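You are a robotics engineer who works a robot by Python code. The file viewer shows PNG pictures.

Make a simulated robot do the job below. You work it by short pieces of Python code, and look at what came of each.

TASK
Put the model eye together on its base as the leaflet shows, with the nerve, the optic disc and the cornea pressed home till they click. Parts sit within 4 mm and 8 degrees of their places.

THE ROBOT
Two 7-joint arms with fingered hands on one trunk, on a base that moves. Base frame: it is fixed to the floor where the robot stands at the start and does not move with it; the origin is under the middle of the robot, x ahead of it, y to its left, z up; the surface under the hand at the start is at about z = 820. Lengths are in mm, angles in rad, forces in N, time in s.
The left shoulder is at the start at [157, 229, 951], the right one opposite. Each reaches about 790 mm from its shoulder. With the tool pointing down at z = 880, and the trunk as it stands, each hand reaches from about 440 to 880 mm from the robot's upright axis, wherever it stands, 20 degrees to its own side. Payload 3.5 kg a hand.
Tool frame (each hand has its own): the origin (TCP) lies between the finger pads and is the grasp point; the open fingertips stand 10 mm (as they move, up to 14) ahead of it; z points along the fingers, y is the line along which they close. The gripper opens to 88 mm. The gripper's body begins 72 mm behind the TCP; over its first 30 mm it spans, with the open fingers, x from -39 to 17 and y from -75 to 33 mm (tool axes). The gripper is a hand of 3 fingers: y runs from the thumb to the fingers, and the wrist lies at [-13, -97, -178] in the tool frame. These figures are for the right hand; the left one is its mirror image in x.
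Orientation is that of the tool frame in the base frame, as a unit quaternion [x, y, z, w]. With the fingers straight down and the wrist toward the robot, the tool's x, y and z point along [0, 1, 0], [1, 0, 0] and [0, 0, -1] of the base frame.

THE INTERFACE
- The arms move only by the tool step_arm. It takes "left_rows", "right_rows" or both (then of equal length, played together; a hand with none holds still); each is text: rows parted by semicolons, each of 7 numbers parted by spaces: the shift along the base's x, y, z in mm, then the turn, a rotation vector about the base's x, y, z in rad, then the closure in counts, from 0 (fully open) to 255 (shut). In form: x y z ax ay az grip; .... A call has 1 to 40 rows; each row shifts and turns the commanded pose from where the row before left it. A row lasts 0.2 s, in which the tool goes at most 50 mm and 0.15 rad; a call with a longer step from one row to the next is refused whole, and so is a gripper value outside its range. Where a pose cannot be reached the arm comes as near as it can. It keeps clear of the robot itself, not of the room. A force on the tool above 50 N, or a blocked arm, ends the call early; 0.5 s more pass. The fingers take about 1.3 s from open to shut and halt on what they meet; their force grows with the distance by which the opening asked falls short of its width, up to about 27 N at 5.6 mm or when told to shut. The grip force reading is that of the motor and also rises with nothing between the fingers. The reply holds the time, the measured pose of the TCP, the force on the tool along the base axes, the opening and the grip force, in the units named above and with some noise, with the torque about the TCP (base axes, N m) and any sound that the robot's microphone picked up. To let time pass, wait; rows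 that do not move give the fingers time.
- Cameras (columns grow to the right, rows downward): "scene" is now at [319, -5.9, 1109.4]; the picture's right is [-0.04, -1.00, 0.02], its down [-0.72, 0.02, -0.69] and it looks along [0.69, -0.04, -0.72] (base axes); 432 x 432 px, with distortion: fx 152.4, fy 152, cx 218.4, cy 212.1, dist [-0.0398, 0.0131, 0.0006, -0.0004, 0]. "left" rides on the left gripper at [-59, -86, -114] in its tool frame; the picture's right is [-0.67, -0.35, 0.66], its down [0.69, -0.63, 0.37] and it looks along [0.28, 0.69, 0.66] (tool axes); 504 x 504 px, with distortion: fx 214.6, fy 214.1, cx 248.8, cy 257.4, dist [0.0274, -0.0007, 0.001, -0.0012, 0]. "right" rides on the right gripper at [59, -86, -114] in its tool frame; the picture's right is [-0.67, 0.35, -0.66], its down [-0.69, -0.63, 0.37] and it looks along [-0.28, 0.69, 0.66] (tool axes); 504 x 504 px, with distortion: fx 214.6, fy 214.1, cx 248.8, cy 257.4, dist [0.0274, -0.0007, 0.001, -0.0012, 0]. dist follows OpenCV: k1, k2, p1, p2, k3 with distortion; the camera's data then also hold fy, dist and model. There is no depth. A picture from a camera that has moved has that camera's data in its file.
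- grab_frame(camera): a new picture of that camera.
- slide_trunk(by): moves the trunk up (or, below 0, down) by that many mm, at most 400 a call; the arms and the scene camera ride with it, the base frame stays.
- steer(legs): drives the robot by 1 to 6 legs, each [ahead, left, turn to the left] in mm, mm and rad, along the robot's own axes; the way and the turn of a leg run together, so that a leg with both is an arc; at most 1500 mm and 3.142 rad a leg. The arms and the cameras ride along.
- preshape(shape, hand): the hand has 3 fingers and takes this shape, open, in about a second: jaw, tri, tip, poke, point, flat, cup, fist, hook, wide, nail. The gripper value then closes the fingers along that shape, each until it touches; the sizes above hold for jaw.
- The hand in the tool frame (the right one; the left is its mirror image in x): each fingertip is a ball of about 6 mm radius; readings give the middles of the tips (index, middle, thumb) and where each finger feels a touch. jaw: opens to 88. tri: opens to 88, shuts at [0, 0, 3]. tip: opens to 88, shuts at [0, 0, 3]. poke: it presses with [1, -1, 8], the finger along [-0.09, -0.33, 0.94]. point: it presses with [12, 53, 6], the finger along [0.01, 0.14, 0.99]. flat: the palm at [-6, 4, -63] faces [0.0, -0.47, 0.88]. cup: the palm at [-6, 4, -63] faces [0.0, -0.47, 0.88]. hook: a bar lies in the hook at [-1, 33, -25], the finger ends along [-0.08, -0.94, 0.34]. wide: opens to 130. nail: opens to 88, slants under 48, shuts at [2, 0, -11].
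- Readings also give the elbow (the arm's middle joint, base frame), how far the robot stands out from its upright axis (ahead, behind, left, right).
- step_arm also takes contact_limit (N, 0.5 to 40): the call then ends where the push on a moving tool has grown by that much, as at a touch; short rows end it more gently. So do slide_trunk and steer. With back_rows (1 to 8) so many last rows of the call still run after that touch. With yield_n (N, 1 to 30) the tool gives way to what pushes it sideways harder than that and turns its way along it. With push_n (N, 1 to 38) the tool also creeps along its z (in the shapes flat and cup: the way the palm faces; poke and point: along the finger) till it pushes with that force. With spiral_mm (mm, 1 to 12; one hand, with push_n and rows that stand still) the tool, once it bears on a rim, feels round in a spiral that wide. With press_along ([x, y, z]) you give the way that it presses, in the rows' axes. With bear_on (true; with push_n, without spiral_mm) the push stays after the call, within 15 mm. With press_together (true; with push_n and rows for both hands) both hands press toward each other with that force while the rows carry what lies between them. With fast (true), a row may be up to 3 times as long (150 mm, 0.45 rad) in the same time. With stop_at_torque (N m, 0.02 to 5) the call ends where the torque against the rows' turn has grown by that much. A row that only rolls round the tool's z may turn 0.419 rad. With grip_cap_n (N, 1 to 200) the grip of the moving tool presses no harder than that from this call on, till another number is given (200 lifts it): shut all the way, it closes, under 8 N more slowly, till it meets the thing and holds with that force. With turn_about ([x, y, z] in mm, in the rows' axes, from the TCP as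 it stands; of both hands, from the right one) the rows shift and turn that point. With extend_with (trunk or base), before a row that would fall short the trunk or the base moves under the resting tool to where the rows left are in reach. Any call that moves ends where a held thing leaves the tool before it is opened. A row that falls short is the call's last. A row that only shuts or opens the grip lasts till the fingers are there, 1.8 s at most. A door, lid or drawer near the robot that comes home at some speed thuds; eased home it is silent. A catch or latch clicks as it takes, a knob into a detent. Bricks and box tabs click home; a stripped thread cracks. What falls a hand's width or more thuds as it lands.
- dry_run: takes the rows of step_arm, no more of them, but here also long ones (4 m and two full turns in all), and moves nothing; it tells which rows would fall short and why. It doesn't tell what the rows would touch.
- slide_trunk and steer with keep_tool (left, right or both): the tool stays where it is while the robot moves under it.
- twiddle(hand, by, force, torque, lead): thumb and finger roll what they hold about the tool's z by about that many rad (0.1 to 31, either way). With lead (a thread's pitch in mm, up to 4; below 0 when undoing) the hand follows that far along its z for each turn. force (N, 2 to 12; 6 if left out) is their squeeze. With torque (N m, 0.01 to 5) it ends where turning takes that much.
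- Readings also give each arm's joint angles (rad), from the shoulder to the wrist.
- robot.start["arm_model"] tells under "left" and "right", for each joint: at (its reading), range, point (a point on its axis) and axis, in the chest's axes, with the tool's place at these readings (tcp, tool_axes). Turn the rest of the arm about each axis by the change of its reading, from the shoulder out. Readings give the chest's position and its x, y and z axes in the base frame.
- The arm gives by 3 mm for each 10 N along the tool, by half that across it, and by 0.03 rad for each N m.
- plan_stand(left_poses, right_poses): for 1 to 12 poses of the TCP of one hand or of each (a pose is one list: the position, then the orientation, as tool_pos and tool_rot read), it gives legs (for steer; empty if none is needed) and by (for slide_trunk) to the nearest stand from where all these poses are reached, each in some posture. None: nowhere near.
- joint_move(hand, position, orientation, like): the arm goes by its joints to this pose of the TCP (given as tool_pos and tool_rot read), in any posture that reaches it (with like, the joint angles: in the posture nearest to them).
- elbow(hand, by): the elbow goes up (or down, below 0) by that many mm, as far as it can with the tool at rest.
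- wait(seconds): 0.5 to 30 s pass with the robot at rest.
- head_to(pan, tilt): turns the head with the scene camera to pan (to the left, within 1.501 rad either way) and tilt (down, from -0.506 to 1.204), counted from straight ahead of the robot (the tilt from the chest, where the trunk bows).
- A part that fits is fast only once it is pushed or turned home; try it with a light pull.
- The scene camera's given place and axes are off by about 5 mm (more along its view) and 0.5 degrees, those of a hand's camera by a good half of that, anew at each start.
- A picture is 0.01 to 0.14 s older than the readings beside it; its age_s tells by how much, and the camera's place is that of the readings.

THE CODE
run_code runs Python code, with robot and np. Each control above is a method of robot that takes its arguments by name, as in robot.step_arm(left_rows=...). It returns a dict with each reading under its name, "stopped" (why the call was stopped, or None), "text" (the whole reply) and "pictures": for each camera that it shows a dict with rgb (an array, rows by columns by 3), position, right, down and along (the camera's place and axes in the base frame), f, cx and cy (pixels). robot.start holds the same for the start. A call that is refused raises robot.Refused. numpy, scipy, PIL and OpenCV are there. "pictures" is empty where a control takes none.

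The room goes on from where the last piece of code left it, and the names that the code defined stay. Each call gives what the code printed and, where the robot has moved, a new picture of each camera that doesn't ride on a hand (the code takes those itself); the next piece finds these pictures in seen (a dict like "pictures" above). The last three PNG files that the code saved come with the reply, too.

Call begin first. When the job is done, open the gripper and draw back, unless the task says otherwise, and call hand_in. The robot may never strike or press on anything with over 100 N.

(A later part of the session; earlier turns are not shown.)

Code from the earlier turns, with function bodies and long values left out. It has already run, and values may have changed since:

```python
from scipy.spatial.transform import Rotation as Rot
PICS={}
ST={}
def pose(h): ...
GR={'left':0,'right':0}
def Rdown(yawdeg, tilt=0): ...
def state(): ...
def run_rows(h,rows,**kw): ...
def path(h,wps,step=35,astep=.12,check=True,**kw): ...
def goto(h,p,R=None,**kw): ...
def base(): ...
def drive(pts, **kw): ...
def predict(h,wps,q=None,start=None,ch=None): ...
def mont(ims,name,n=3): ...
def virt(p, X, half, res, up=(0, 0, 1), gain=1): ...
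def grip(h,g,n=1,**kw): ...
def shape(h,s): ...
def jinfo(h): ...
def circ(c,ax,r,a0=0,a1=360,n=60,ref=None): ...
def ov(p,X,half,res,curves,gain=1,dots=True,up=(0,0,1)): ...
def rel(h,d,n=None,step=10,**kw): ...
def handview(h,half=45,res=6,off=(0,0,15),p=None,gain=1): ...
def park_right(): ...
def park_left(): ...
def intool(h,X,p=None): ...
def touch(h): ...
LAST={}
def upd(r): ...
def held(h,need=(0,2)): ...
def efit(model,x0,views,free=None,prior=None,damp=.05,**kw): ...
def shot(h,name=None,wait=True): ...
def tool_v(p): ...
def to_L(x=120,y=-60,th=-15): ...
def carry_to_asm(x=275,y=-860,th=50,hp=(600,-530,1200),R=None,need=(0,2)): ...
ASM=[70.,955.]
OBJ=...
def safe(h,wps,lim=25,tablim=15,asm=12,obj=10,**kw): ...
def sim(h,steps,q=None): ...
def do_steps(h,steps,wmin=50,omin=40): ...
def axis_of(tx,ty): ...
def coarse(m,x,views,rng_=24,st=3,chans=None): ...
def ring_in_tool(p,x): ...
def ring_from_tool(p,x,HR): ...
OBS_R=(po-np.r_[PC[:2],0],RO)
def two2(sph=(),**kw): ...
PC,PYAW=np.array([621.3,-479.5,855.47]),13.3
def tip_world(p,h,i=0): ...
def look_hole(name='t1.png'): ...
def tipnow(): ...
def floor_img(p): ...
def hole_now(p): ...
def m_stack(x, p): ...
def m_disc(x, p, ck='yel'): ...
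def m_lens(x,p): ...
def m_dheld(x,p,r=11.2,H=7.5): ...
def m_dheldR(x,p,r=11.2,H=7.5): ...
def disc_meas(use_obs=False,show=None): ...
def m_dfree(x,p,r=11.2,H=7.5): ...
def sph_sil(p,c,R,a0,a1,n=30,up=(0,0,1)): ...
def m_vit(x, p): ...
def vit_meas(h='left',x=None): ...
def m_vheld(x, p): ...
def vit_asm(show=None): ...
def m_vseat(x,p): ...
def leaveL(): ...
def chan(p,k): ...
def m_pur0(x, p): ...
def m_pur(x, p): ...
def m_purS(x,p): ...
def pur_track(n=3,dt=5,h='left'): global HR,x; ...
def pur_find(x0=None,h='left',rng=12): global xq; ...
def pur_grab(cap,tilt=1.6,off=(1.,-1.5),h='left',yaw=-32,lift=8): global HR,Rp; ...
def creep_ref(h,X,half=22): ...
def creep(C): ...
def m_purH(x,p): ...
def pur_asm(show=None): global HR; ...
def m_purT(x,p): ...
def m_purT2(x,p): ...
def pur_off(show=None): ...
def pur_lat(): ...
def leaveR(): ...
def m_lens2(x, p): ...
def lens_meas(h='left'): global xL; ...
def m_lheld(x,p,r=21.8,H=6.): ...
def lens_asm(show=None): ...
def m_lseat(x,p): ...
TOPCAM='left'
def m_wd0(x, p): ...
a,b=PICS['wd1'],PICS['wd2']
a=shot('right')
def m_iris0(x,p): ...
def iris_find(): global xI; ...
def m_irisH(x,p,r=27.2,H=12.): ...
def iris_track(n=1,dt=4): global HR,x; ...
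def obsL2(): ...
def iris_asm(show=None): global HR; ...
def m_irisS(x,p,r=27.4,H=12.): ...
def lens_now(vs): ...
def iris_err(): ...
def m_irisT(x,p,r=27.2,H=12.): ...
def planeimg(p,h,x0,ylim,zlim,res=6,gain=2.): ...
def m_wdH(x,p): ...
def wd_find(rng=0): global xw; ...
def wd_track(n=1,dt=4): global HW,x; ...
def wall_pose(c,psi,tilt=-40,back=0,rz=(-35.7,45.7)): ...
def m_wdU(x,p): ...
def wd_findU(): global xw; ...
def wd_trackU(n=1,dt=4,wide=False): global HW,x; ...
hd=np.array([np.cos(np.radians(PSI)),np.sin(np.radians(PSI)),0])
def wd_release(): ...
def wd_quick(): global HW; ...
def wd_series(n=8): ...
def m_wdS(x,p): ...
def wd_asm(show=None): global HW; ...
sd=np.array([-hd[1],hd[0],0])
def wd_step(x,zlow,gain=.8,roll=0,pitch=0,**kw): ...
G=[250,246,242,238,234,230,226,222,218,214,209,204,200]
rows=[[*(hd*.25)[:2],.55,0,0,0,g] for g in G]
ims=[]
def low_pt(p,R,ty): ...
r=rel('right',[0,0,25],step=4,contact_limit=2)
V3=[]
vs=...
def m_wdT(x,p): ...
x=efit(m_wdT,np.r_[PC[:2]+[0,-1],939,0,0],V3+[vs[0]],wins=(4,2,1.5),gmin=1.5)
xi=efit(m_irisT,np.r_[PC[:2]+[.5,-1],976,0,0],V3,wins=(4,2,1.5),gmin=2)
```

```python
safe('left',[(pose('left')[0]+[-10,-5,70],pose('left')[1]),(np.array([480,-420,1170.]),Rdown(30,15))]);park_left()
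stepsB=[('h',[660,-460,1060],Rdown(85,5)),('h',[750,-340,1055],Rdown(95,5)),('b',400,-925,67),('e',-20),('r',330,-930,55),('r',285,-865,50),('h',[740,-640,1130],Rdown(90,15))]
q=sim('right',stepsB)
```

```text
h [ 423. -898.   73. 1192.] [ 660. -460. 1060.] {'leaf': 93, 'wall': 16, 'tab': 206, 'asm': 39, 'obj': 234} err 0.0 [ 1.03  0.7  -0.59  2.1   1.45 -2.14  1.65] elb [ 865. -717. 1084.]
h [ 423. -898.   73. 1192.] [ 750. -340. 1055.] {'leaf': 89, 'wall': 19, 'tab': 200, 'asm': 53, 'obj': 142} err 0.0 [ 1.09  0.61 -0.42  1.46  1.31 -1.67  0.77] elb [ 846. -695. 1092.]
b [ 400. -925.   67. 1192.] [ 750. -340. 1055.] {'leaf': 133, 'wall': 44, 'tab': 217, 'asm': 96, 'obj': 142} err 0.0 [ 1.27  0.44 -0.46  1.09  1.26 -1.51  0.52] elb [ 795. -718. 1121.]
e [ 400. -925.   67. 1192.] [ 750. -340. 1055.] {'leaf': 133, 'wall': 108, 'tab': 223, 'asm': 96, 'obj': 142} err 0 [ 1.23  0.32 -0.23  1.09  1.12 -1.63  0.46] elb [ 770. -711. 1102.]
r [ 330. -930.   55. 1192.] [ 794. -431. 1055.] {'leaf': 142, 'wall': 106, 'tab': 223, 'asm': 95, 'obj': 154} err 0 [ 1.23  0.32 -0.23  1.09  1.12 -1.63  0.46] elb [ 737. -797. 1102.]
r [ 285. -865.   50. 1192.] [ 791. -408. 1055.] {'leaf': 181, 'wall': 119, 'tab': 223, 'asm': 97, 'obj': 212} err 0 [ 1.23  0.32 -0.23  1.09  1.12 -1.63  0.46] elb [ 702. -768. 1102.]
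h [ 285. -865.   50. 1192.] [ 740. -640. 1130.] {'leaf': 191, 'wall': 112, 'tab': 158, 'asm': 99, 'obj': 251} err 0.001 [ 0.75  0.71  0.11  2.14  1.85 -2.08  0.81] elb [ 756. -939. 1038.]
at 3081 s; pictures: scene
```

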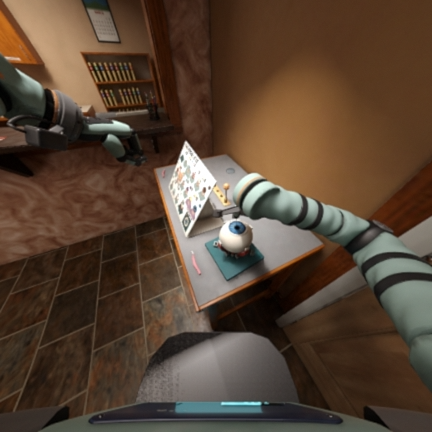

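```python
jinfo('right')
stepsB=[('b',385,-925,65),('h',[650,-470,1065],Rdown(75,5)),('b',330,-925,55),('b',285,-865,50),('h',[740,-640,1130],Rdown(90,15))]
q=sim('right',stepsB)
do_steps('right',stepsB);park_right();jinfo('right')
to_L(125,-15,-18);upd(robot.head_to(pan=.4,tilt=.6));print(base())
OSK={'cornea'}
for yw in (-32,-15,0):
    w,q=predict('left',[([720,130,1200],Rdown(yw,5)),([830,137,1000],Rdown(yw)),([832,137,829],Rdown(yw))]);print(yw,w,q.round(2))
```

```text
right pos [623.9, -477.4, 1025.5] q [1.176, 0.649, -0.857, 2.098, 1.618, -2.396, 2.274] elb [851.7, -686.0, 1108.0] {'leaf': 99, 'wall': 33, 'tab': 220, 'counter': 867, 'asm': 23, 'obj': 243}
b [ 385. -925.   65. 1192.] [ 624. -477. 1026.] {'leaf': 98, 'wall': 43, 'tab': 212, 'asm': 21, 'obj': 240} err 0.0 [ 1.17  0.49 -0.78  1.84  1.39 -2.18  1.85] elb [ 797. -752. 1090.]
h [ 385. -925.   65. 1192.] [ 650. -470. 1065.] {'leaf': 100, 'wall': 67, 'tab': 224, 'asm': 59, 'obj': 246} err 0.0 [ 1.18  0.56 -0.69  1.88  1.36 -2.1   1.66] elb [ 815. -761. 1102.]
b [ 330. -925.   55. 1192.] [ 650. -470. 1065.] {'leaf': 100, 'wall': 76, 'tab': 224, 'asm': 59, 'obj': 246} err 0.001 [ 1.24  0.44 -0.69  1.65  1.27 -1.87  1.33] elb [ 756. -808. 1107.]
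b [ 285. -865.   50. 1192.] [ 650. -470. 1065.] {'leaf': 100, 'wall': 128, 'tab': 220, 'asm': 59, 'obj': 246} err 0.0 [ 1.17  0.53 -0.65  1.78  1.34 -1.86  1.26] elb [ 737. -812. 1098.]
h [ 285. -865.   50. 1192.] [ 740. -640. 1130.] {'leaf': 135, 'wall': 91, 'tab': 215, 'asm': 71, 'obj': 282} err 0.0 [ 0.75  1.02 -0.08  2.14  1.8  -1.66  0.71] elb [ 785. -999. 1094.]
base [388.7, -920.4, 1.128] stopped None out [542.0, 249.0, 554.0, 364.0]
b [623.1, -476.9, 1026.1] [1.183, 0.492, -0.798, 1.859, 1.407, -2.204, 1.887] elb [798.7, -748.3, 1090.4] {'leaf': 99, 'wall': 83, 'tab': 215, 'counter': 867, 'asm': 23, 'obj': 244} other 224
h [651.1, -471.2, 1062.6] [1.183, 0.571, -0.707, 1.901, 1.372, -2.101, 1.686] elb [820.3, -759.8, 1105.6] {'leaf': 102, 'wall': 63, 'tab': 226, 'counter': 863, 'asm': 60, 'obj': 250} other 224
base [325.5, -926.8, 0.963] stopped None out [594.0, 245.0, 554.0, 356.0]
b [650.1, -471.5, 1064.4] [1.244, 0.463, -0.703, 1.662, 1.274, -1.866, 1.344] elb [759.7, -812.6, 1111.1] {'leaf': 101, 'wall': 126, 'tab': 231, 'counter': 862, 'asm': 59, 'obj': 249} other 222
base [287.1, -861.8, 0.876] stopped None out [571.0, 255.0, 554.0, 386.0]
b [650.4, -470.0, 1063.4] [1.185, 0.55, -0.677, 1.799, 1.342, -1.855, 1.29] elb [743.1, -814.4, 1105.6] {'leaf': 101, 'wall': 139, 'tab': 226, 'counter': 861, 'asm': 60, 'obj': 249} other 201
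h [739.2, -640.7, 1130.3] [0.75, 1.045, -0.091, 2.161, 1.799, -1.635, 0.733] elb [789.7, -1004.1, 1101.6] {'leaf': 289, 'wall': 92, 'tab': 223, 'counter': 1046, 'asm': 167, 'obj': 436} other 202
right pos [718.1, -660.1, 1238.5] q [1.079, 1.232, -0.138, 2.101, 2.105, -1.731, 0.897] elb [805.7, -999.9, 1193.6] {'leaf': 334, 'wall': 78, 'tab': 315, 'counter': 1074, 'asm': 265, 'obj': 506}
base [87.8, -53.1, -0.347] stopped None out [463.0, 250.0, 552.0, 562.0]
base [121.3, -17.8, -0.346] stopped None out [463.0, 261.0, 557.0, 558.0]
(array([121. , -18.1]), -0.346)
-32 {'leaf': 125, 'wall': 49, 'tab': 22, 'counter': 56, 'asm': 458, 'obj': 262, 'err': 0.001} [ 0.88  0.99 -0.93  1.07  1.53 -0.76  0.18]
-15 {'leaf': 125, 'wall': 41, 'tab': 22, 'counter': 62, 'asm': 461, 'obj': 233, 'err': 0.0} [ 0.93  1.02 -1.06  1.17  1.2  -0.8   0.84]
0 {'leaf': 124, 'wall': 38, 'tab': 22, 'counter': 74, 'asm': 457, 'obj': 211, 'err': 0.0} [ 0.99  1.01 -1.16  1.21  1.06 -0.95  1.32]
at 3110 s; pictures: scene
```

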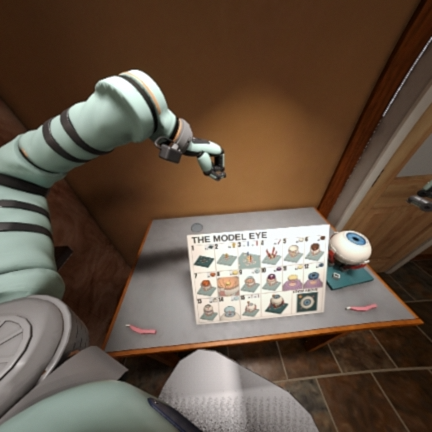

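```python
shape('left','jaw');grip('left',35,n=3);Rp=Rdown(-25)
safe('left',[([720,130,1200],Rdown(-25,5)),([800,140,1000],Rdown(-25,8)),([805,140,900],Rdown(-25,18))],step=25);jinfo('left');a=shot('left')
safe('left',[([832,137,870],Rp)],step=12);jinfo('left');b=shot('left');PICS['co1'],PICS['co2']=a,b;print(a['position'],b['position'],ST['left_opening'])
mont([virt(p,[832,137,828],45,7,gain=1.2)[0] for p in (a,b)],'t1.png',2)
```

```text
Traceback (most recent call last):
  File "code376", line 2, in <module>
    safe('left',[([720,130,1200],Rdown(-25,5)),([800,140,1000],Rdown(-25,8)),([805,140,900],Rdown(-25,18))],step=25);jinfo('left');a=shot('left')
    ~~~~^^^^^^^^^^^^^^^^^^^^^^^^^^^^^^^^^^^^^^^^^^^^^^^^^^^^^^^^^^^^^^^^^^^^^^^^^^^^^^^^^^^^^^^^^^^^^^^^^^^^^^^^^^^^
  File "code180", line 12, in safe
    if min(w['leaf'],w['wall'],w['counter'])<lim or w['tab']<tablim or w['asm']<asm or w['obj']<obj: raise RuntimeError('clearance '+str(w))
                                                                                                     ^^^^^^^^^^^^^^^^^^^^^^^^^^^^^^^^^^^^^^^
RuntimeError: clearance {'leaf': 112, 'wall': 74, 'tab': 89, 'counter': 9, 'asm': 459, 'obj': 266, 'err': 0.0}
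at 3113 s; pictures: scene
```

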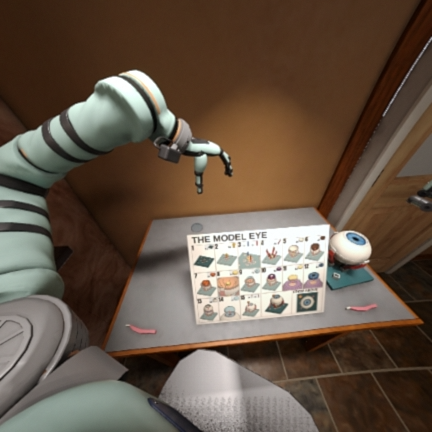

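```python
drive([('m',120,-62),('t',-15)])
safe('left',[([720,130,1200],Rdown(-25,5)),([800,140,1000],Rdown(-25,5)),([805,135,900],Rdown(-25,10))],step=25);jinfo('left');a=shot('left')
safe('left',[([832,137,870],Rp)],step=12);jinfo('left');b=shot('left');PICS['co1'],PICS['co2']=a,b;print(a['position'],b['position'],ST['left_opening'])
mont([virt(p,[832,137,828],45,7,gain=1.2)[0] for p in (a,b)],'t1.png',2)
```

```text
base [124.8, -61.0, -0.258] stopped None out [485.0, 258.0, 554.0, 561.0]
left pos [807.9, 133.0, 899.2] q [0.829, 1.173, -0.876, 1.443, 1.239, -0.693, 0.578] elb [457.2, 345.3, 1120.1] {'leaf': 134, 'wall': 73, 'tab': 99, 'counter': 38, 'asm': 508, 'obj': 259}
left pos [830.3, 136.8, 871.9] q [0.979, 1.03, -0.97, 1.124, 1.534, -0.845, 0.328] elb [489.2, 303.5, 1115.0] {'leaf': 142, 'wall': 50, 'tab': 67, 'counter': 79, 'asm': 510, 'obj': 255}
[686.503 122.112 998.831] [726.065 117.691 987.635] 76.6
at 3122 s; pictures: scene, t1.png
```

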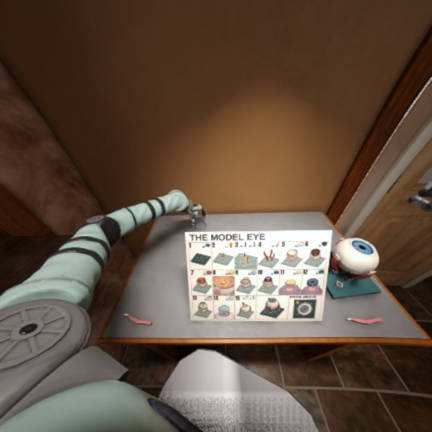

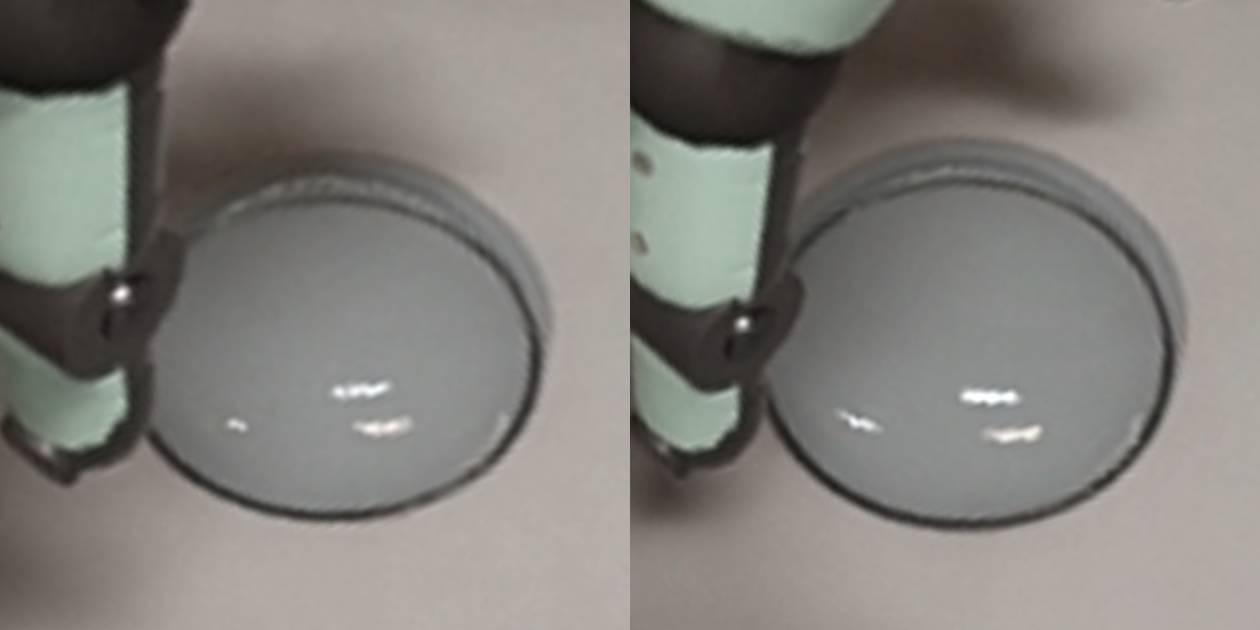

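```python
def m_co0(x,p):
    v=p['position']-np.r_[x[:2],0];v[2]=0;Z=[0,0,1]
    return [(circ(np.r_[x[:2],820.3],Z,x[2],-60,75,30,v),'lum',-1),(circ(np.r_[x[:2],820.3],Z,x[3],-60,220,60,v),'lum',1),(circ(np.r_[x[:2],x[4]],Z,x[5],95,215,30,v),'blu',1)]
xs=[]
for p in (a,b):
    x0=coarse(m_co0,np.array([832,134,30.5,28.8,829,31.]),[p],rng_=6,st=.75);xs.append(efit(m_co0,x0,[p],wins=(3,2,1.2),gmin=1.))
ims=[ov(p,np.r_[x[:2],825],42,7.5,[c[0] for c in m_co0(x,p)],gain=1.3) for p,x in zip((a,b),xs)]
ims.append(virt(PICS['or2'],[832,135,828],42,7.5,gain=1.2)[0]);print(PICS['or2']['position'])
mont(ims,'t1.png',3)
```

```text
fit [832.83 134.67  30.88  28.76 827.6   31.07] n 125 med 0.11 sd [0.1  0.09 0.11 0.08 0.53 0.4 ]
fit [833.21 134.21  30.98  29.05 827.87  31.19] n 126 med 0.09 sd [0.08 0.07 0.09 0.07 0.68 0.49]
[ 735.463 -240.565 1030.255]
at 3122 s; pictures: t1.png
```

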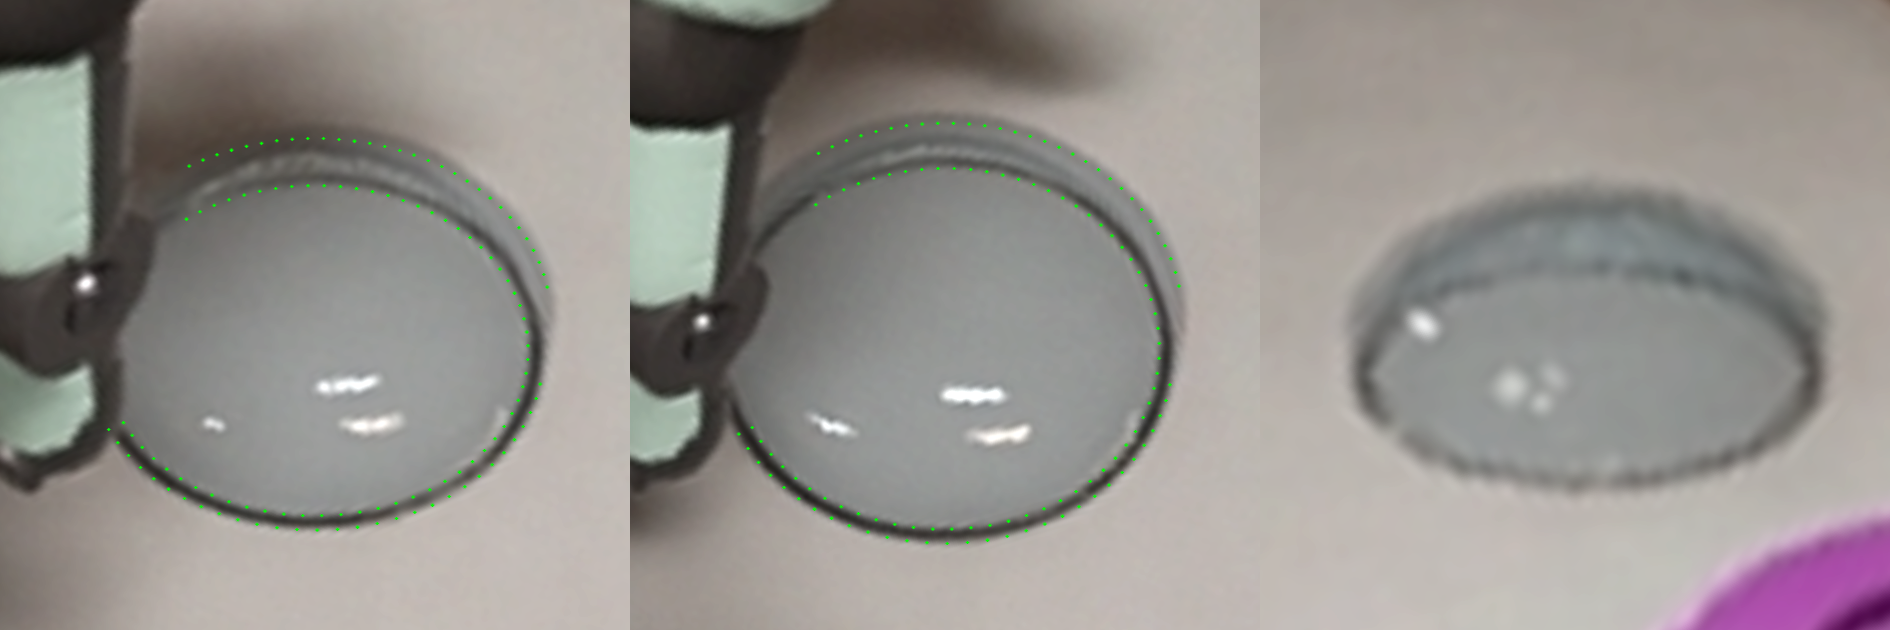

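```python
xC=xs[1].copy();off=np.array([1.5,0,0])
def co_find(h='left'):
    global xC
    p=shot(h);xC=efit(lambda x,p:m_co0(x,p)[:2],xC,[p],free=[0,1],wins=(3,2,1.2),gmin=1,verbose=False);e=intool(h,np.r_[xC[:2],820.3]);print('cornea',xC[:2].round(1),'in tool',e.round(1));return e,p
goto('left',np.r_[xC[:2],848]-Rp.apply(off),Rp,step=5,contact_limit=3,check=False)
for i in range(4):
    e,p=co_find()
    if np.abs(e[:2]-off[:2]).max()<1.1: break
    rel('left',Rp.apply(np.r_[(e[:2]-off[:2])*.6,0]),step=1.5)
r=rel('left',[0,0,835-pose('left')[0][2]],step=3,contact_limit=2);grip('left',50,n=2);r=rel('left',[0,0,-9],step=1.2,contact_limit=2);state();touch('left');jinfo('left');e,p=co_find()
grip('left',255,n=4,grip_cap_n=5,push_n=2);state();touch('left');e,p=co_find();HR=ring_in_tool(p,np.r_[xC[:2],820.3,0,0]);i1=handview('left',48,6.25)
rel('left',[0,0,14],step=2.5);upd(robot.wait(seconds=1));touch('left');i2=handview('left',48,6.25)
upd(robot.wait(seconds=8));touch('left');mont([i1,i2,handview('left',48,6.25)],'t1.png',3)
```

```text
cornea [832.2 136.4] in tool [ 3.2 -1.8 26.4]
cornea [833.  135.4] in tool [ 2.3  1.8 26.5]
cornea [833.5 136.1] in tool [ 2.4  0.  28. ]
STOPPED: stopped in row 5 (left hand): the force on the tool changed by as much as was asked; the commanded pose now lies on the row's line, as far along as the tool got
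   open 69.4 gf 0.0 F [-0.3, -0.1, -0.3] tips [[-5.1, 41.0, 2.6], [9.5, 41.3, 2.6], [1.1, -41.6, 1.4]] touch None
left pos [833.3, 134.5, 830.0] q [0.946, 0.941, -0.967, 1.007, 1.506, -0.768, 0.243] elb [488.9, 287.3, 1094.7] {'leaf': 136, 'wall': 48, 'tab': 26, 'counter': 89, 'asm': 507, 'obj': 249}
cornea [832.5 135.1] in tool [ 0.4 -1.1  9.8]
   open 56.4 gf 4.9 F [-0.3, -0.8, 2.2] tips [[-5.2, 34.5, 2.8], [8.4, 33.8, 2.5], [-0.1, -36.6, 1.8]] touch [[-3.9, 30.0, 2.7], [7.7, 32.4, 7.2], [0.0, -32.7, 2.4]]
cornea [830.3 135. ] in tool [ 0.8 -2.8 10.1]
   open 56.4 gf 5.4 F [-0.1, -0.1, 0.0] tips [[-5.2, 34.5, 2.8], [8.7, 35.0, 3.9], [-0.1, -36.6, 1.8]] touch [[-3.7, 29.5, 2.5], [8.1, 29.9, 3.1], [1.5, -31.9, 2.2]]
   open 56.0 gf 4.5 F [1.2, 0.4, -0.9] tips [[-5.2, 34.5, 2.8], [8.7, 35.0, 3.9], [1.0, -35.5, 1.9]] touch [[-2.1, 29.9, 4.0], [7.8, 29.7, 3.5], [0.8, -32.1, 2.2]]
at 3147 s; pictures: scene, t1.png
```

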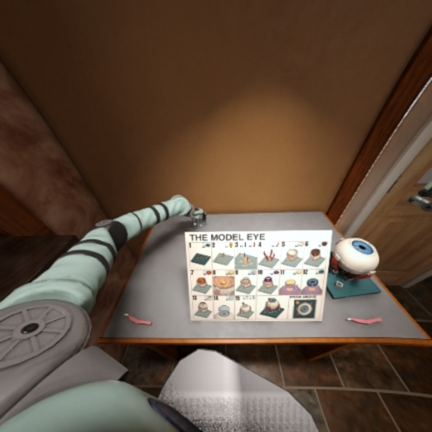

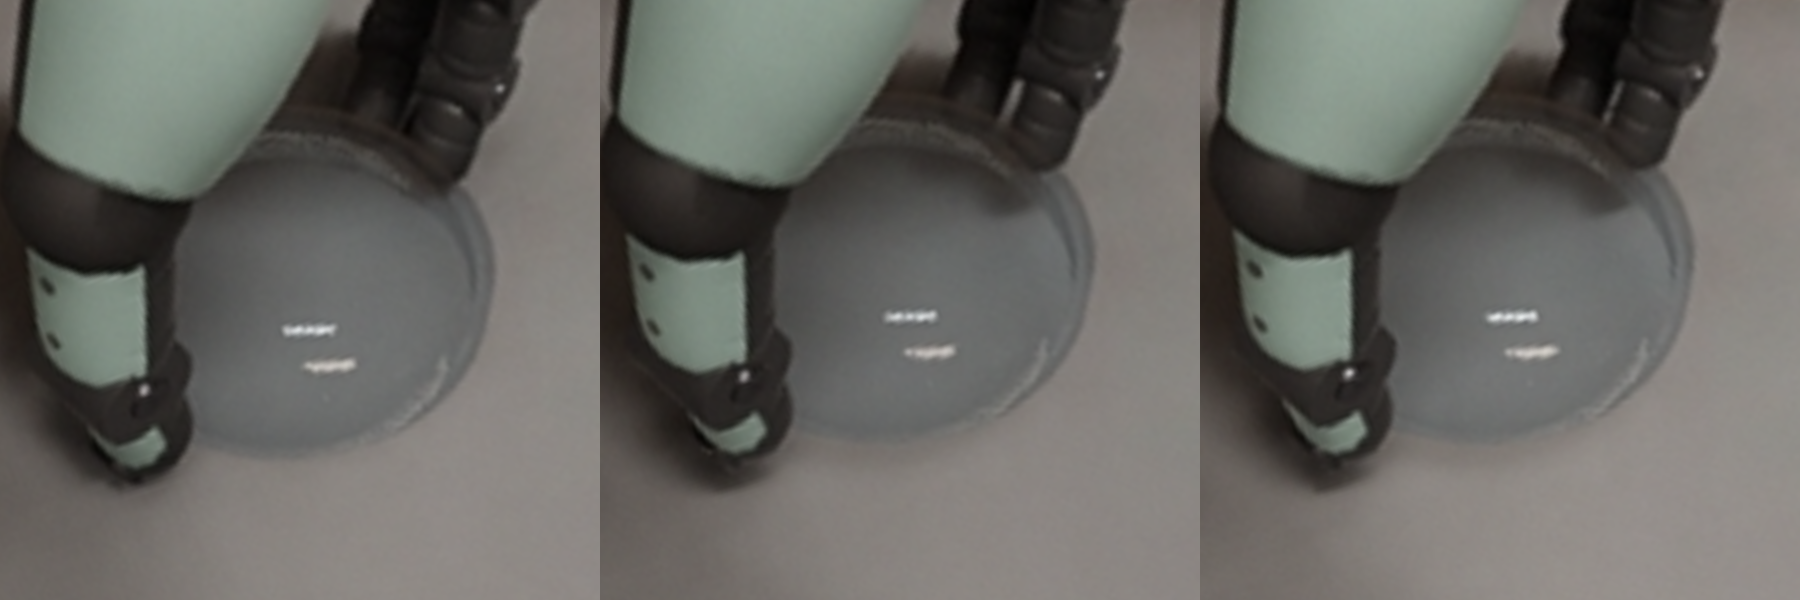

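```python
def m_coH(x,p,r=31.1,H=9.):
    ax=axis_of(x[3],x[4]);c=np.array(x[:3]);v=p['position']-c;v=v-ax*(v@ax)
    A=(lambda a,b:(a,b)) if p['cam']=='left' else (lambda a,b:(-b,-a))
    return [(circ(c,ax,r,*A(-35,70),30,v),CK,CS),(circ(c+ax*H,ax,r,*A(85,135),20,v),CK,CS)]
CK,CS='blu',1
def co_track(n=1,dt=4,h='left'):
    global HR,x
    ims=[]
    for i in range(n):
        p=shot(h);x0=ring_from_tool(tool_v(p),np.zeros(5),HR);pp,RR=tool_v(p)
        x=efit(m_coH,x0,[p],free=[0,1,2],wins=(4,2,1.5),gmin=.8,verbose=False,prior=lambda x:np.tile((RR.inv().apply(x[:3]-pp)[1]+1.)*.3,4));HR=ring_in_tool(p,x)
        print(HR[0].round(1),end=' ');touch(h);ims.append(ov(p,x[:3]+[0,0,6],45,6.5,[c[0] for c in m_coH(x,p)],gain=1.5))
        if i<n-1: upd(robot.wait(seconds=dt))
    mont(ims,'t1.png',len(ims))
HR=(np.array([1,-1,9.]),HR[1]);co_track(1);p0=pose('left')[0]
for k in range(5):
    path('left',[(p0+[-40,0,2],Rp),(p0+[-40,0,25],Rp),(p0+[-10,-30,2],Rp),(p0,Rp)],step=22);upd(robot.wait(seconds=5));co_track(1)
    if not LAST.get('left_touch'): break
```

```text
[ 3.8  1.3 12.8]    open 59.1 gf 4.7 F [0.1, -0.2, -0.1] tips [[-5.2, 34.5, 2.8], [8.7, 35.0, 3.9], [0.2, -37.1, 3.3]] touch [[-2.9, 29.7, 3.0], [8.2, 29.7, 2.7], [1.2, -31.7, 1.5]]
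[ 3.3  4.  15.9]    open 56.5 gf 5.0 F [0.8, -0.6, 0.2] tips [[-5.2, 34.5, 2.8], [8.3, 35.2, 3.7], [0.3, -35.9, 1.7]] touch [[-4.0, 29.9, 2.7], [8.9, 29.8, 2.9], [0.3, -32.3, 2.4]]
[ 2.7  1.4 13.1]    open 56.6 gf 4.9 F [-0.3, 1.2, -0.3] tips [[-5.2, 34.5, 2.8], [8.3, 35.2, 3.7], [1.2, -36.4, 2.1]] touch [[-4.8, 30.6, 2.9], [8.3, 29.8, 2.8], [0.7, -32.5, 1.1]]
[ 4.1  1.5 10.5]    open 55.9 gf 5.0 F [-0.5, -0.2, -0.1] tips [[-5.2, 34.5, 2.8], [8.3, 35.2, 3.7], [0.4, -35.7, 2.0]] touch [[-3.9, 30.2, 3.2], [9.4, 31.0, 2.7], [0.3, -31.6, 2.1]]
[ 3.8  1.2 12.4]    open 59.3 gf 5.0 F [0.0, 0.3, 0.3] tips [[-4.2, 33.7, 3.0], [8.8, 35.4, 3.3], [0.0, -35.7, 3.2]] touch [[-3.0, 29.2, 3.4], [9.0, 29.8, 4.0], [-0.3, -32.2, 2.8]]
[ 1.9  1.1 14.7]    open 57.4 gf 5.3 F [-0.5, -0.5, 0.6] tips [[-4.9, 33.7, 2.9], [9.0, 35.0, 4.0], [-1.0, -35.6, 3.3]] touch [[-3.9, 30.3, 2.5], [8.6, 29.8, 3.8], [-1.1, -32.6, 1.6]]
at 3186 s; pictures: scene, t1.png
```

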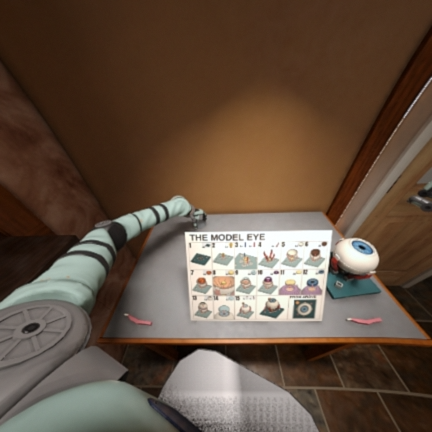

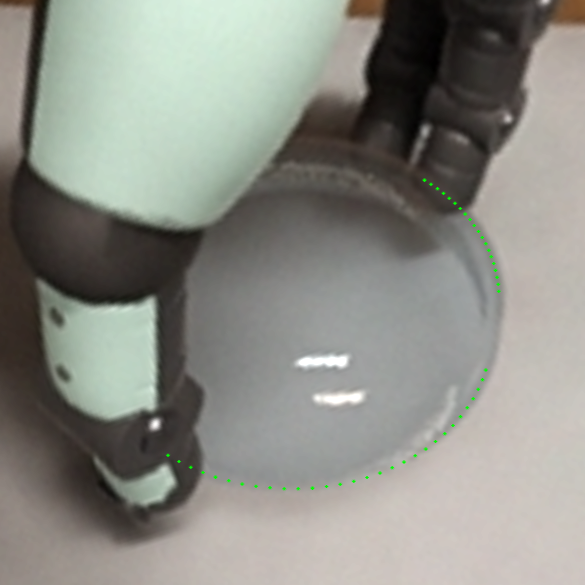

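```python
OBJ.pop('cornea');OSK=set()
safe('left',[([830,135,900],Rp),([800,120,1020],Rp),([720,80,1160],Rp)],step=18,tablim=5);held('left',(0,1,2))
Rp=Rdown(-10);carry_to_asm(x=290,y=-875,th=38,hp=(700,-490,1110),R=Rp,need=(0,1,2))
po,RO=OBS_R[0]+np.r_[PC[:2],20],OBS_R[1];safe('right',[(po+[20,-30,120],RO),(po,RO)])
safe('left',[(np.r_[PC[:2],1070],Rp),(np.r_[PC[:2],1025],Rp)],step=12,asm=3);held('left');jinfo('left')
vs=two2([(np.r_[PC[:2],939],63)],verbose=False);pp,RR=tool_v(vs[0]);x=np.r_[pp+RR.apply([1.5,-1,9.5]),0,0]
rec=circ(np.r_[PC[:2]+[.5,-1.3],991.7],[0,0,1],32.3)
mont([ov(p,np.r_[PC[:2],1003],55,5.5,[c[0] for c in m_coH(x,p)]+[rec],gain=1.) for p in vs],'t1.png',2)
```

```text
open 56.0 gf 4.7 F [-0.1, 0.4, 0.2] tips [[-4.8, 32.7, 3.5], [9.1, 34.6, 3.2], [-0.9, -35.9, 1.5]] touch [[-3.7, 30.0, 2.9], [9.0, 29.4, 3.1], [-0.5, -31.4, 2.0]]
base [121.5, -686.5, -0.252] stopped None out [600.0, 255.0, 551.0, 562.0]
   open 55.7 gf 4.4 F [-0.6, -0.3, 0.1] tips [[-4.8, 32.7, 3.5], [9.1, 34.6, 3.2], [-0.9, -35.9, 1.5]] touch [[-4.3, 30.3, 2.4], [9.7, 30.1, 2.7], [1.1, -31.8, 2.0]]
base [290.6, -877.0, 0.658] stopped None out [613.0, 263.0, 425.0, 562.0]
   open 57.7 gf 4.9 F [0.0, -0.6, -0.1] tips [[-4.8, 32.7, 3.5], [9.1, 34.6, 3.2], [-0.4, -36.2, 3.5]] touch [[-4.1, 29.1, 3.3], [9.1, 31.3, 2.8], [0.5, -31.1, 2.1]]
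left pos [705.1, -491.5, 1111.2] q [1.484, 0.796, -0.962, 1.532, 1.827, -1.414, 0.609] elb [338.0, -389.3, 1218.2] {'leaf': 154, 'wall': 235, 'tab': 309, 'counter': 756, 'asm': 114, 'obj': 327}
   open 57.8 gf 4.9 F [0.7, -0.2, 0.4] tips [[-4.8, 32.7, 3.5], [9.1, 34.6, 3.2], [-0.4, -36.2, 3.5]] touch [[-4.5, 30.4, 2.7], [8.1, 30.6, 2.7], [0.3, -30.7, 1.9]]
left pos [623.9, -476.6, 1024.8] q [1.218, 1.014, -0.942, 1.878, 1.672, -1.271, 0.628] elb [256.3, -359.2, 1168.3] {'leaf': 91, 'wall': 309, 'tab': 219, 'counter': 706, 'asm': 23, 'obj': 290}
at 3219 s; pictures: scene, t1.png
```

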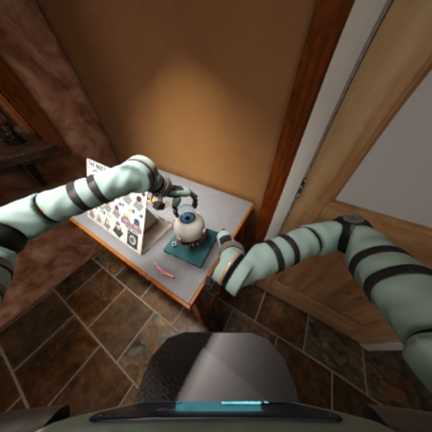

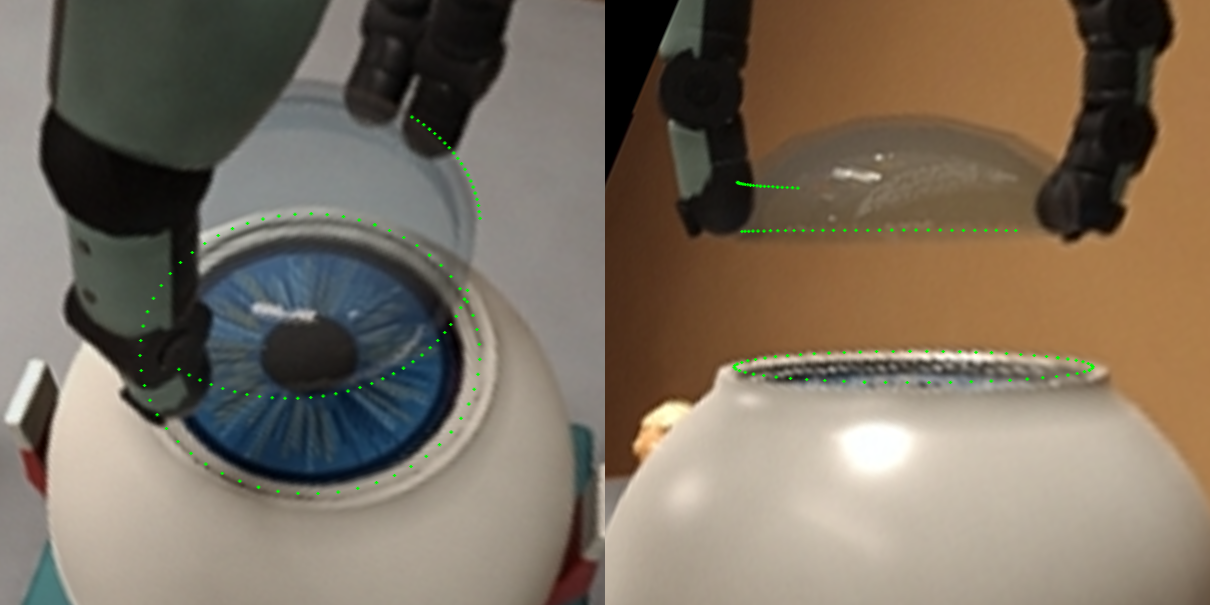

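```python
def m_coA(x,p):
    ax=axis_of(x[3],x[4]);c=np.array(x[:3]);v=p['position']-c;v=v-ax*(v@ax)
    if p['cam']==TOPCAM: return [(circ(c,ax,31.1,35,75,14,v),'lum',-1),(circ(c+ax*9,ax,31.1,82,128,20,v),'lum',-1)]
    return [(circ(c,ax,31.1,-45,45,20,v),'blu',1),(sph_sil(p,c+ax*(22-x[5]),x[5],143,217,40,up=ax),'blu',1)]
def m_col(x,p):
    c=np.r_[x[:2],x[2]];Z=[0,0,1];v=(p['position']-c)*[1,1,0]
    if p['cam']==TOPCAM: return [(circ(c+[0,0,48],Z,29.05,-20,75,24,v),'lum',-1),(circ(c+[0,0,48],Z,29.05,130,200,16,v),'lum',-1),(sph_sil(p,c,59.8,75,120,14),'lum',0),(sph_sil(p,c,59.8,255,285,10),'lum',0)]
    return [(sph_sil(p,c,59.8,105,135,20),'lum',1),(sph_sil(p,c,59.8,228,250,16),'lum',1),(circ(c+[0,0,51.3],Z,34.5,140,220,16,v),'lum',1)]
TOPCAM='left';CT=np.array([1.8,-1.2,11.]);RC=43.5
def co_asm(show=None,freeR=False):
    global RC
    c0=pose('left')[0];vs=two2([(c0,36),(np.r_[PC[:2],939],63)],verbose=False);pp,RR=tool_v(vs[0]);x0=np.r_[pp+RR.apply(CT),0,0,RC]
    x=efit(m_coA,x0,vs,free=[0,1,2,5] if freeR else [0,1,2],wins=(4,2,1.5),gmin=1,verbose=False);RC=x[5]
    xc=efit(m_col,np.r_[PC[:2]+[.5,-1.3],940],vs,wins=(4,2,1.5),gmin=1.5,verbose=False)
    print('cornea',(x[:3]-np.r_[PC[:2],0]).round(1),'in tool',RR.inv().apply(x[:3]-pp).round(1),'R',RC.round(1),'dome',(xc-np.r_[PC[:2],0]).round(1),'err',(xc[:2]-x[:2]).round(1),'gap',(x[2]-xc[2]-48).round(1));touch('left')
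    if show: mont([ov(p,(x[:3]+np.r_[PC[:2],988])/2,55,5.5,[c[0] for c in m_coA(x,p)+m_col(xc,p)],gain=1.) for p in vs],show,2)
    return xc[:2]-x[:2],x[2]-xc[2]-48
d,g=co_asm('t0.png',True);rel('left',np.r_[d*.7,9-g],step=3,contact_limit=2);d,g=co_asm('t1.png')
```

```text
cornea [   0.7    2.8 1014.2] in tool [ 1.1 -2.  11. ] R 48.5 dome [  0.6  -1.8 940.4] err [-0.1 -4.6] gap 25.8
   open 57.8 gf 5.3 F [0.1, 0.1, 0.0] tips [[-4.8, 32.7, 3.5], [9.1, 34.6, 3.2], [-0.4, -36.2, 3.5]] touch [[-3.4, 29.9, 3.1], [7.8, 30.9, 3.2], [0.2, -30.4, 1.4]]
cornea [  0.9  -2.2 997.1] in tool [ 1.1 -1.8 10.5] R 48.5 dome [  0.6  -1.8 940.4] err [-0.3  0.4] gap 8.7
   open 57.8 gf 5.2 F [-0.2, -0.5, -0.5] tips [[-4.8, 32.7, 3.5], [9.1, 34.6, 3.2], [-0.4, -36.2, 3.5]] touch [[-3.7, 30.0, 3.2], [7.8, 31.0, 3.1], [0.1, -31.0, 2.2]]
at 3221 s; pictures: scene, t0.png, t1.png
```

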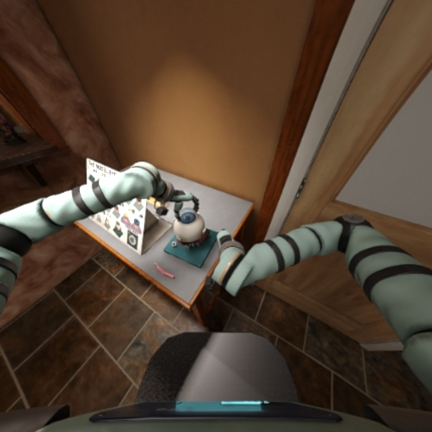

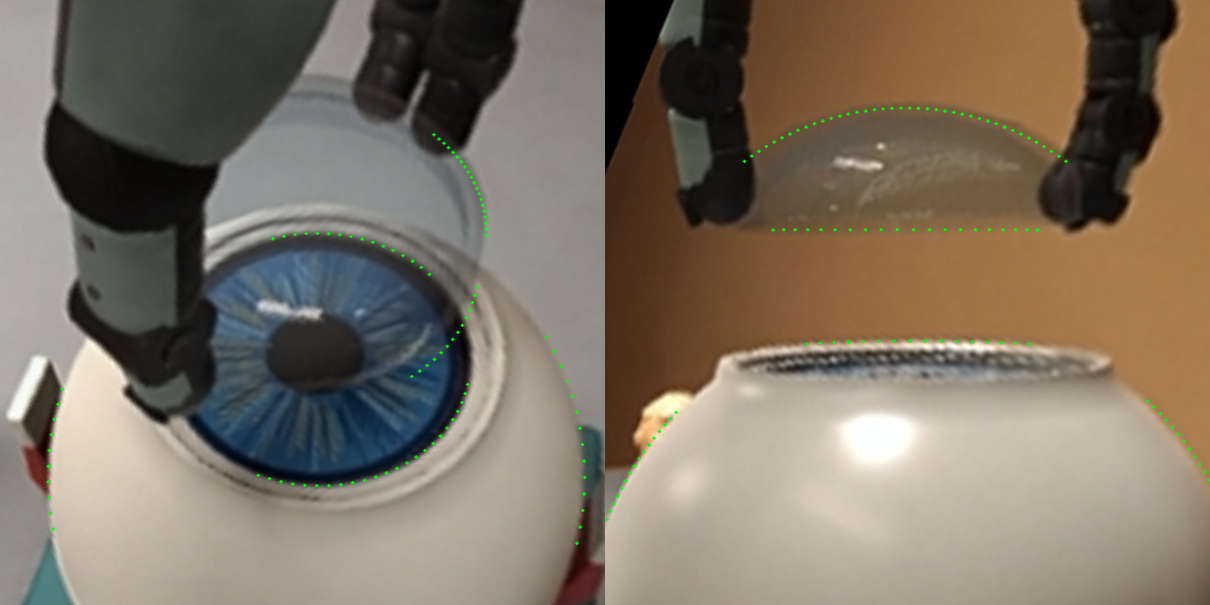

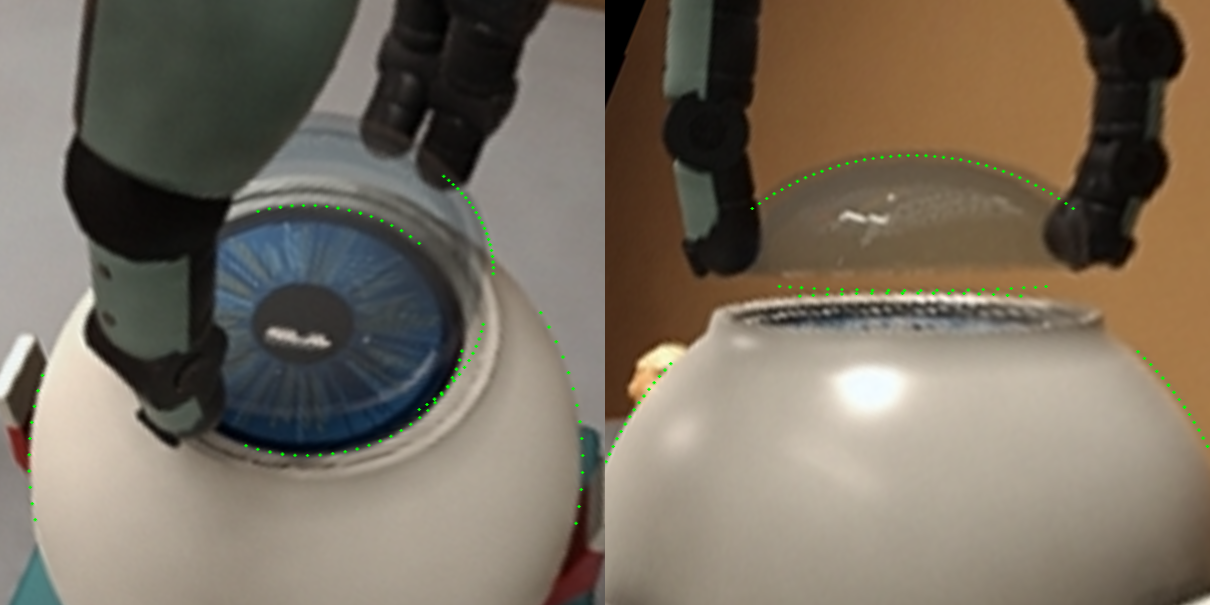

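```python
r=rel('left',np.r_[d*.5,4.8-g],step=1.5,contact_limit=1.5);d,g=co_asm()
for i in range(3):
    if np.linalg.norm(d)<.8 or r['stopped']: break
    r=rel('left',np.r_[d*.55,0],step=.8,contact_limit=1.5);d,g=co_asm()
r=rel('left',[0,0,-7],step=1,contact_limit=1.6);print(r.get('heard'));d,g=co_asm('t1.png')
```

```text
cornea [  0.5  -0.9 993.6] in tool [ 0.8 -1.7 11.4] R 48.5 dome [  0.8  -1.6 940.3] err [ 0.3 -0.7] gap 5.3
   open 57.8 gf 4.7 F [0.9, 0.5, 1.0] tips [[-4.8, 32.7, 3.5], [9.1, 34.6, 3.2], [-0.4, -36.2, 3.5]] touch [[-4.4, 29.6, 2.6], [8.1, 30.7, 3.0], [0.2, -31.0, 2.3]]
STOPPED: stopped in row 7 (left hand): the force on the tool changed by as much as was asked; the commanded pose now lies on the row's line, as far along as the tool got
None
cornea [ -0.2   0.  990. ] in tool [ 2.5 -2.7 10.4] R 48.5 dome [  0.5  -1.7 940.4] err [ 0.7 -1.7] gap 1.7
   open 57.7 gf 5.1 F [0.5, -0.5, 0.9] tips [[-4.8, 32.7, 3.5], [9.1, 34.6, 3.2], [-0.4, -36.2, 3.5]] touch [[-4.5, 30.6, 2.7], [7.8, 31.2, 2.7], [0.6, -31.4, 3.8]]
at 3225 s; pictures: scene, t1.png
```

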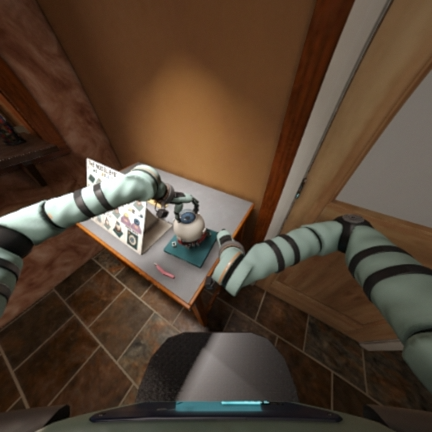

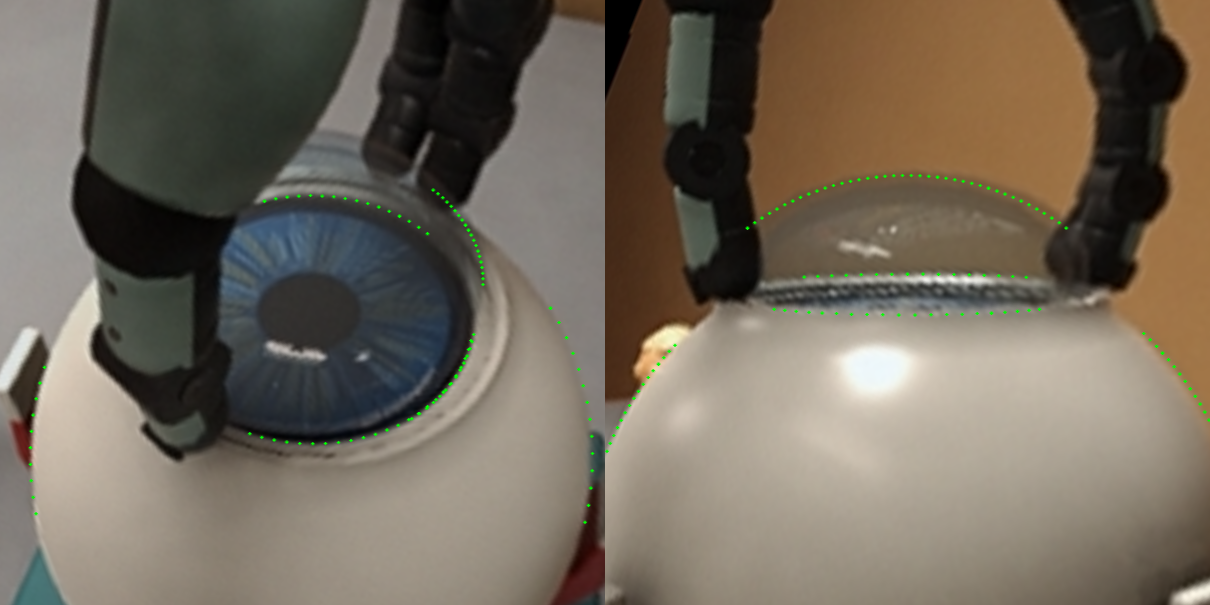

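```python
r=rel('left',[.3,-.9,1.5],step=1);d,g=co_asm()
for i in range(3):
    if np.linalg.norm(d)<.8: break
    r=rel('left',np.r_[d*.55,0],step=.8,contact_limit=1.5);d,g=co_asm()
r=rel('left',[0,0,-5],step=1,contact_limit=1.8);print(r.get('heard'));d,g=co_asm('t1.png')
```

```text
cornea [  1.2  -0.3 990.6] in tool [ 1.4 -2.7 10.5] R 48.5 dome [  0.8  -1.6 940.5] err [-0.4 -1.3] gap 2.1
   open 57.7 gf 4.8 F [-0.3, 0.3, -0.1] tips [[-4.8, 32.7, 3.5], [9.1, 34.6, 3.2], [-0.4, -36.2, 3.5]] touch [[-4.1, 30.3, 3.1], [8.1, 30.7, 3.4], [-0.2, -30.5, 2.0]]
cornea [  0.7  -0.6 991. ] in tool [ 2.7 -3.  10.4] R 48.5 dome [  0.5  -1.8 940.3] err [-0.2 -1.2] gap 2.7
   open 57.7 gf 5.3 F [0.0, 0.0, -0.3] tips [[-4.8, 32.7, 3.5], [9.1, 34.6, 3.2], [-0.4, -36.2, 3.5]] touch [[-3.5, 30.3, 2.6], [8.3, 30.4, 2.8], [0.3, -31.2, 1.8]]
cornea [  1.3  -0.5 990.4] in tool [ 3.3 -1.6  9.9] R 48.5 dome [  0.7  -1.8 940.5] err [-0.6 -1.3] gap 1.9
   open 57.7 gf 5.3 F [-0.1, -0.4, 0.8] tips [[-4.8, 32.7, 3.5], [9.1, 34.6, 3.2], [-0.4, -36.2, 3.5]] touch [[-3.8, 29.7, 2.6], [7.4, 31.1, 2.6], [0.3, -31.5, 2.5]]
cornea [  1.5  -0.5 990.7] in tool [ 4.5 -0.7  9.3] R 48.5 dome [  0.8  -1.6 940.4] err [-0.7 -1.1] gap 2.3
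   open 57.7 gf 4.4 F [0.2, -1.0, 1.0] tips [[-4.8, 32.7, 3.5], [9.1, 34.6, 3.2], [-0.4, -36.2, 3.5]] touch [[-4.4, 30.5, 2.5], [8.0, 30.6, 3.1], [-0.7, -31.0, 1.8]]
STOPPED: stopped in row 4 (left hand): the force on the tool changed by as much as was asked; the commanded pose now lies on the row's line, as far along as the tool got
None
cornea [  0.1  -3.2 989.6] in tool [ 2.7 -1.1 10.6] R 48.5 dome [  0.6  -1.7 940.4] err [0.5 1.5] gap 1.1
   open 57.7 gf 5.3 F [-0.2, 0.2, 1.3] tips [[-4.8, 32.7, 3.5], [9.1, 34.6, 3.2], [-0.4, -36.2, 3.5]] touch [[-4.2, 29.8, 3.0], [8.1, 30.5, 2.5], [0.1, -32.2, 3.0]]
at 3231 s; pictures: scene, t1.png
```

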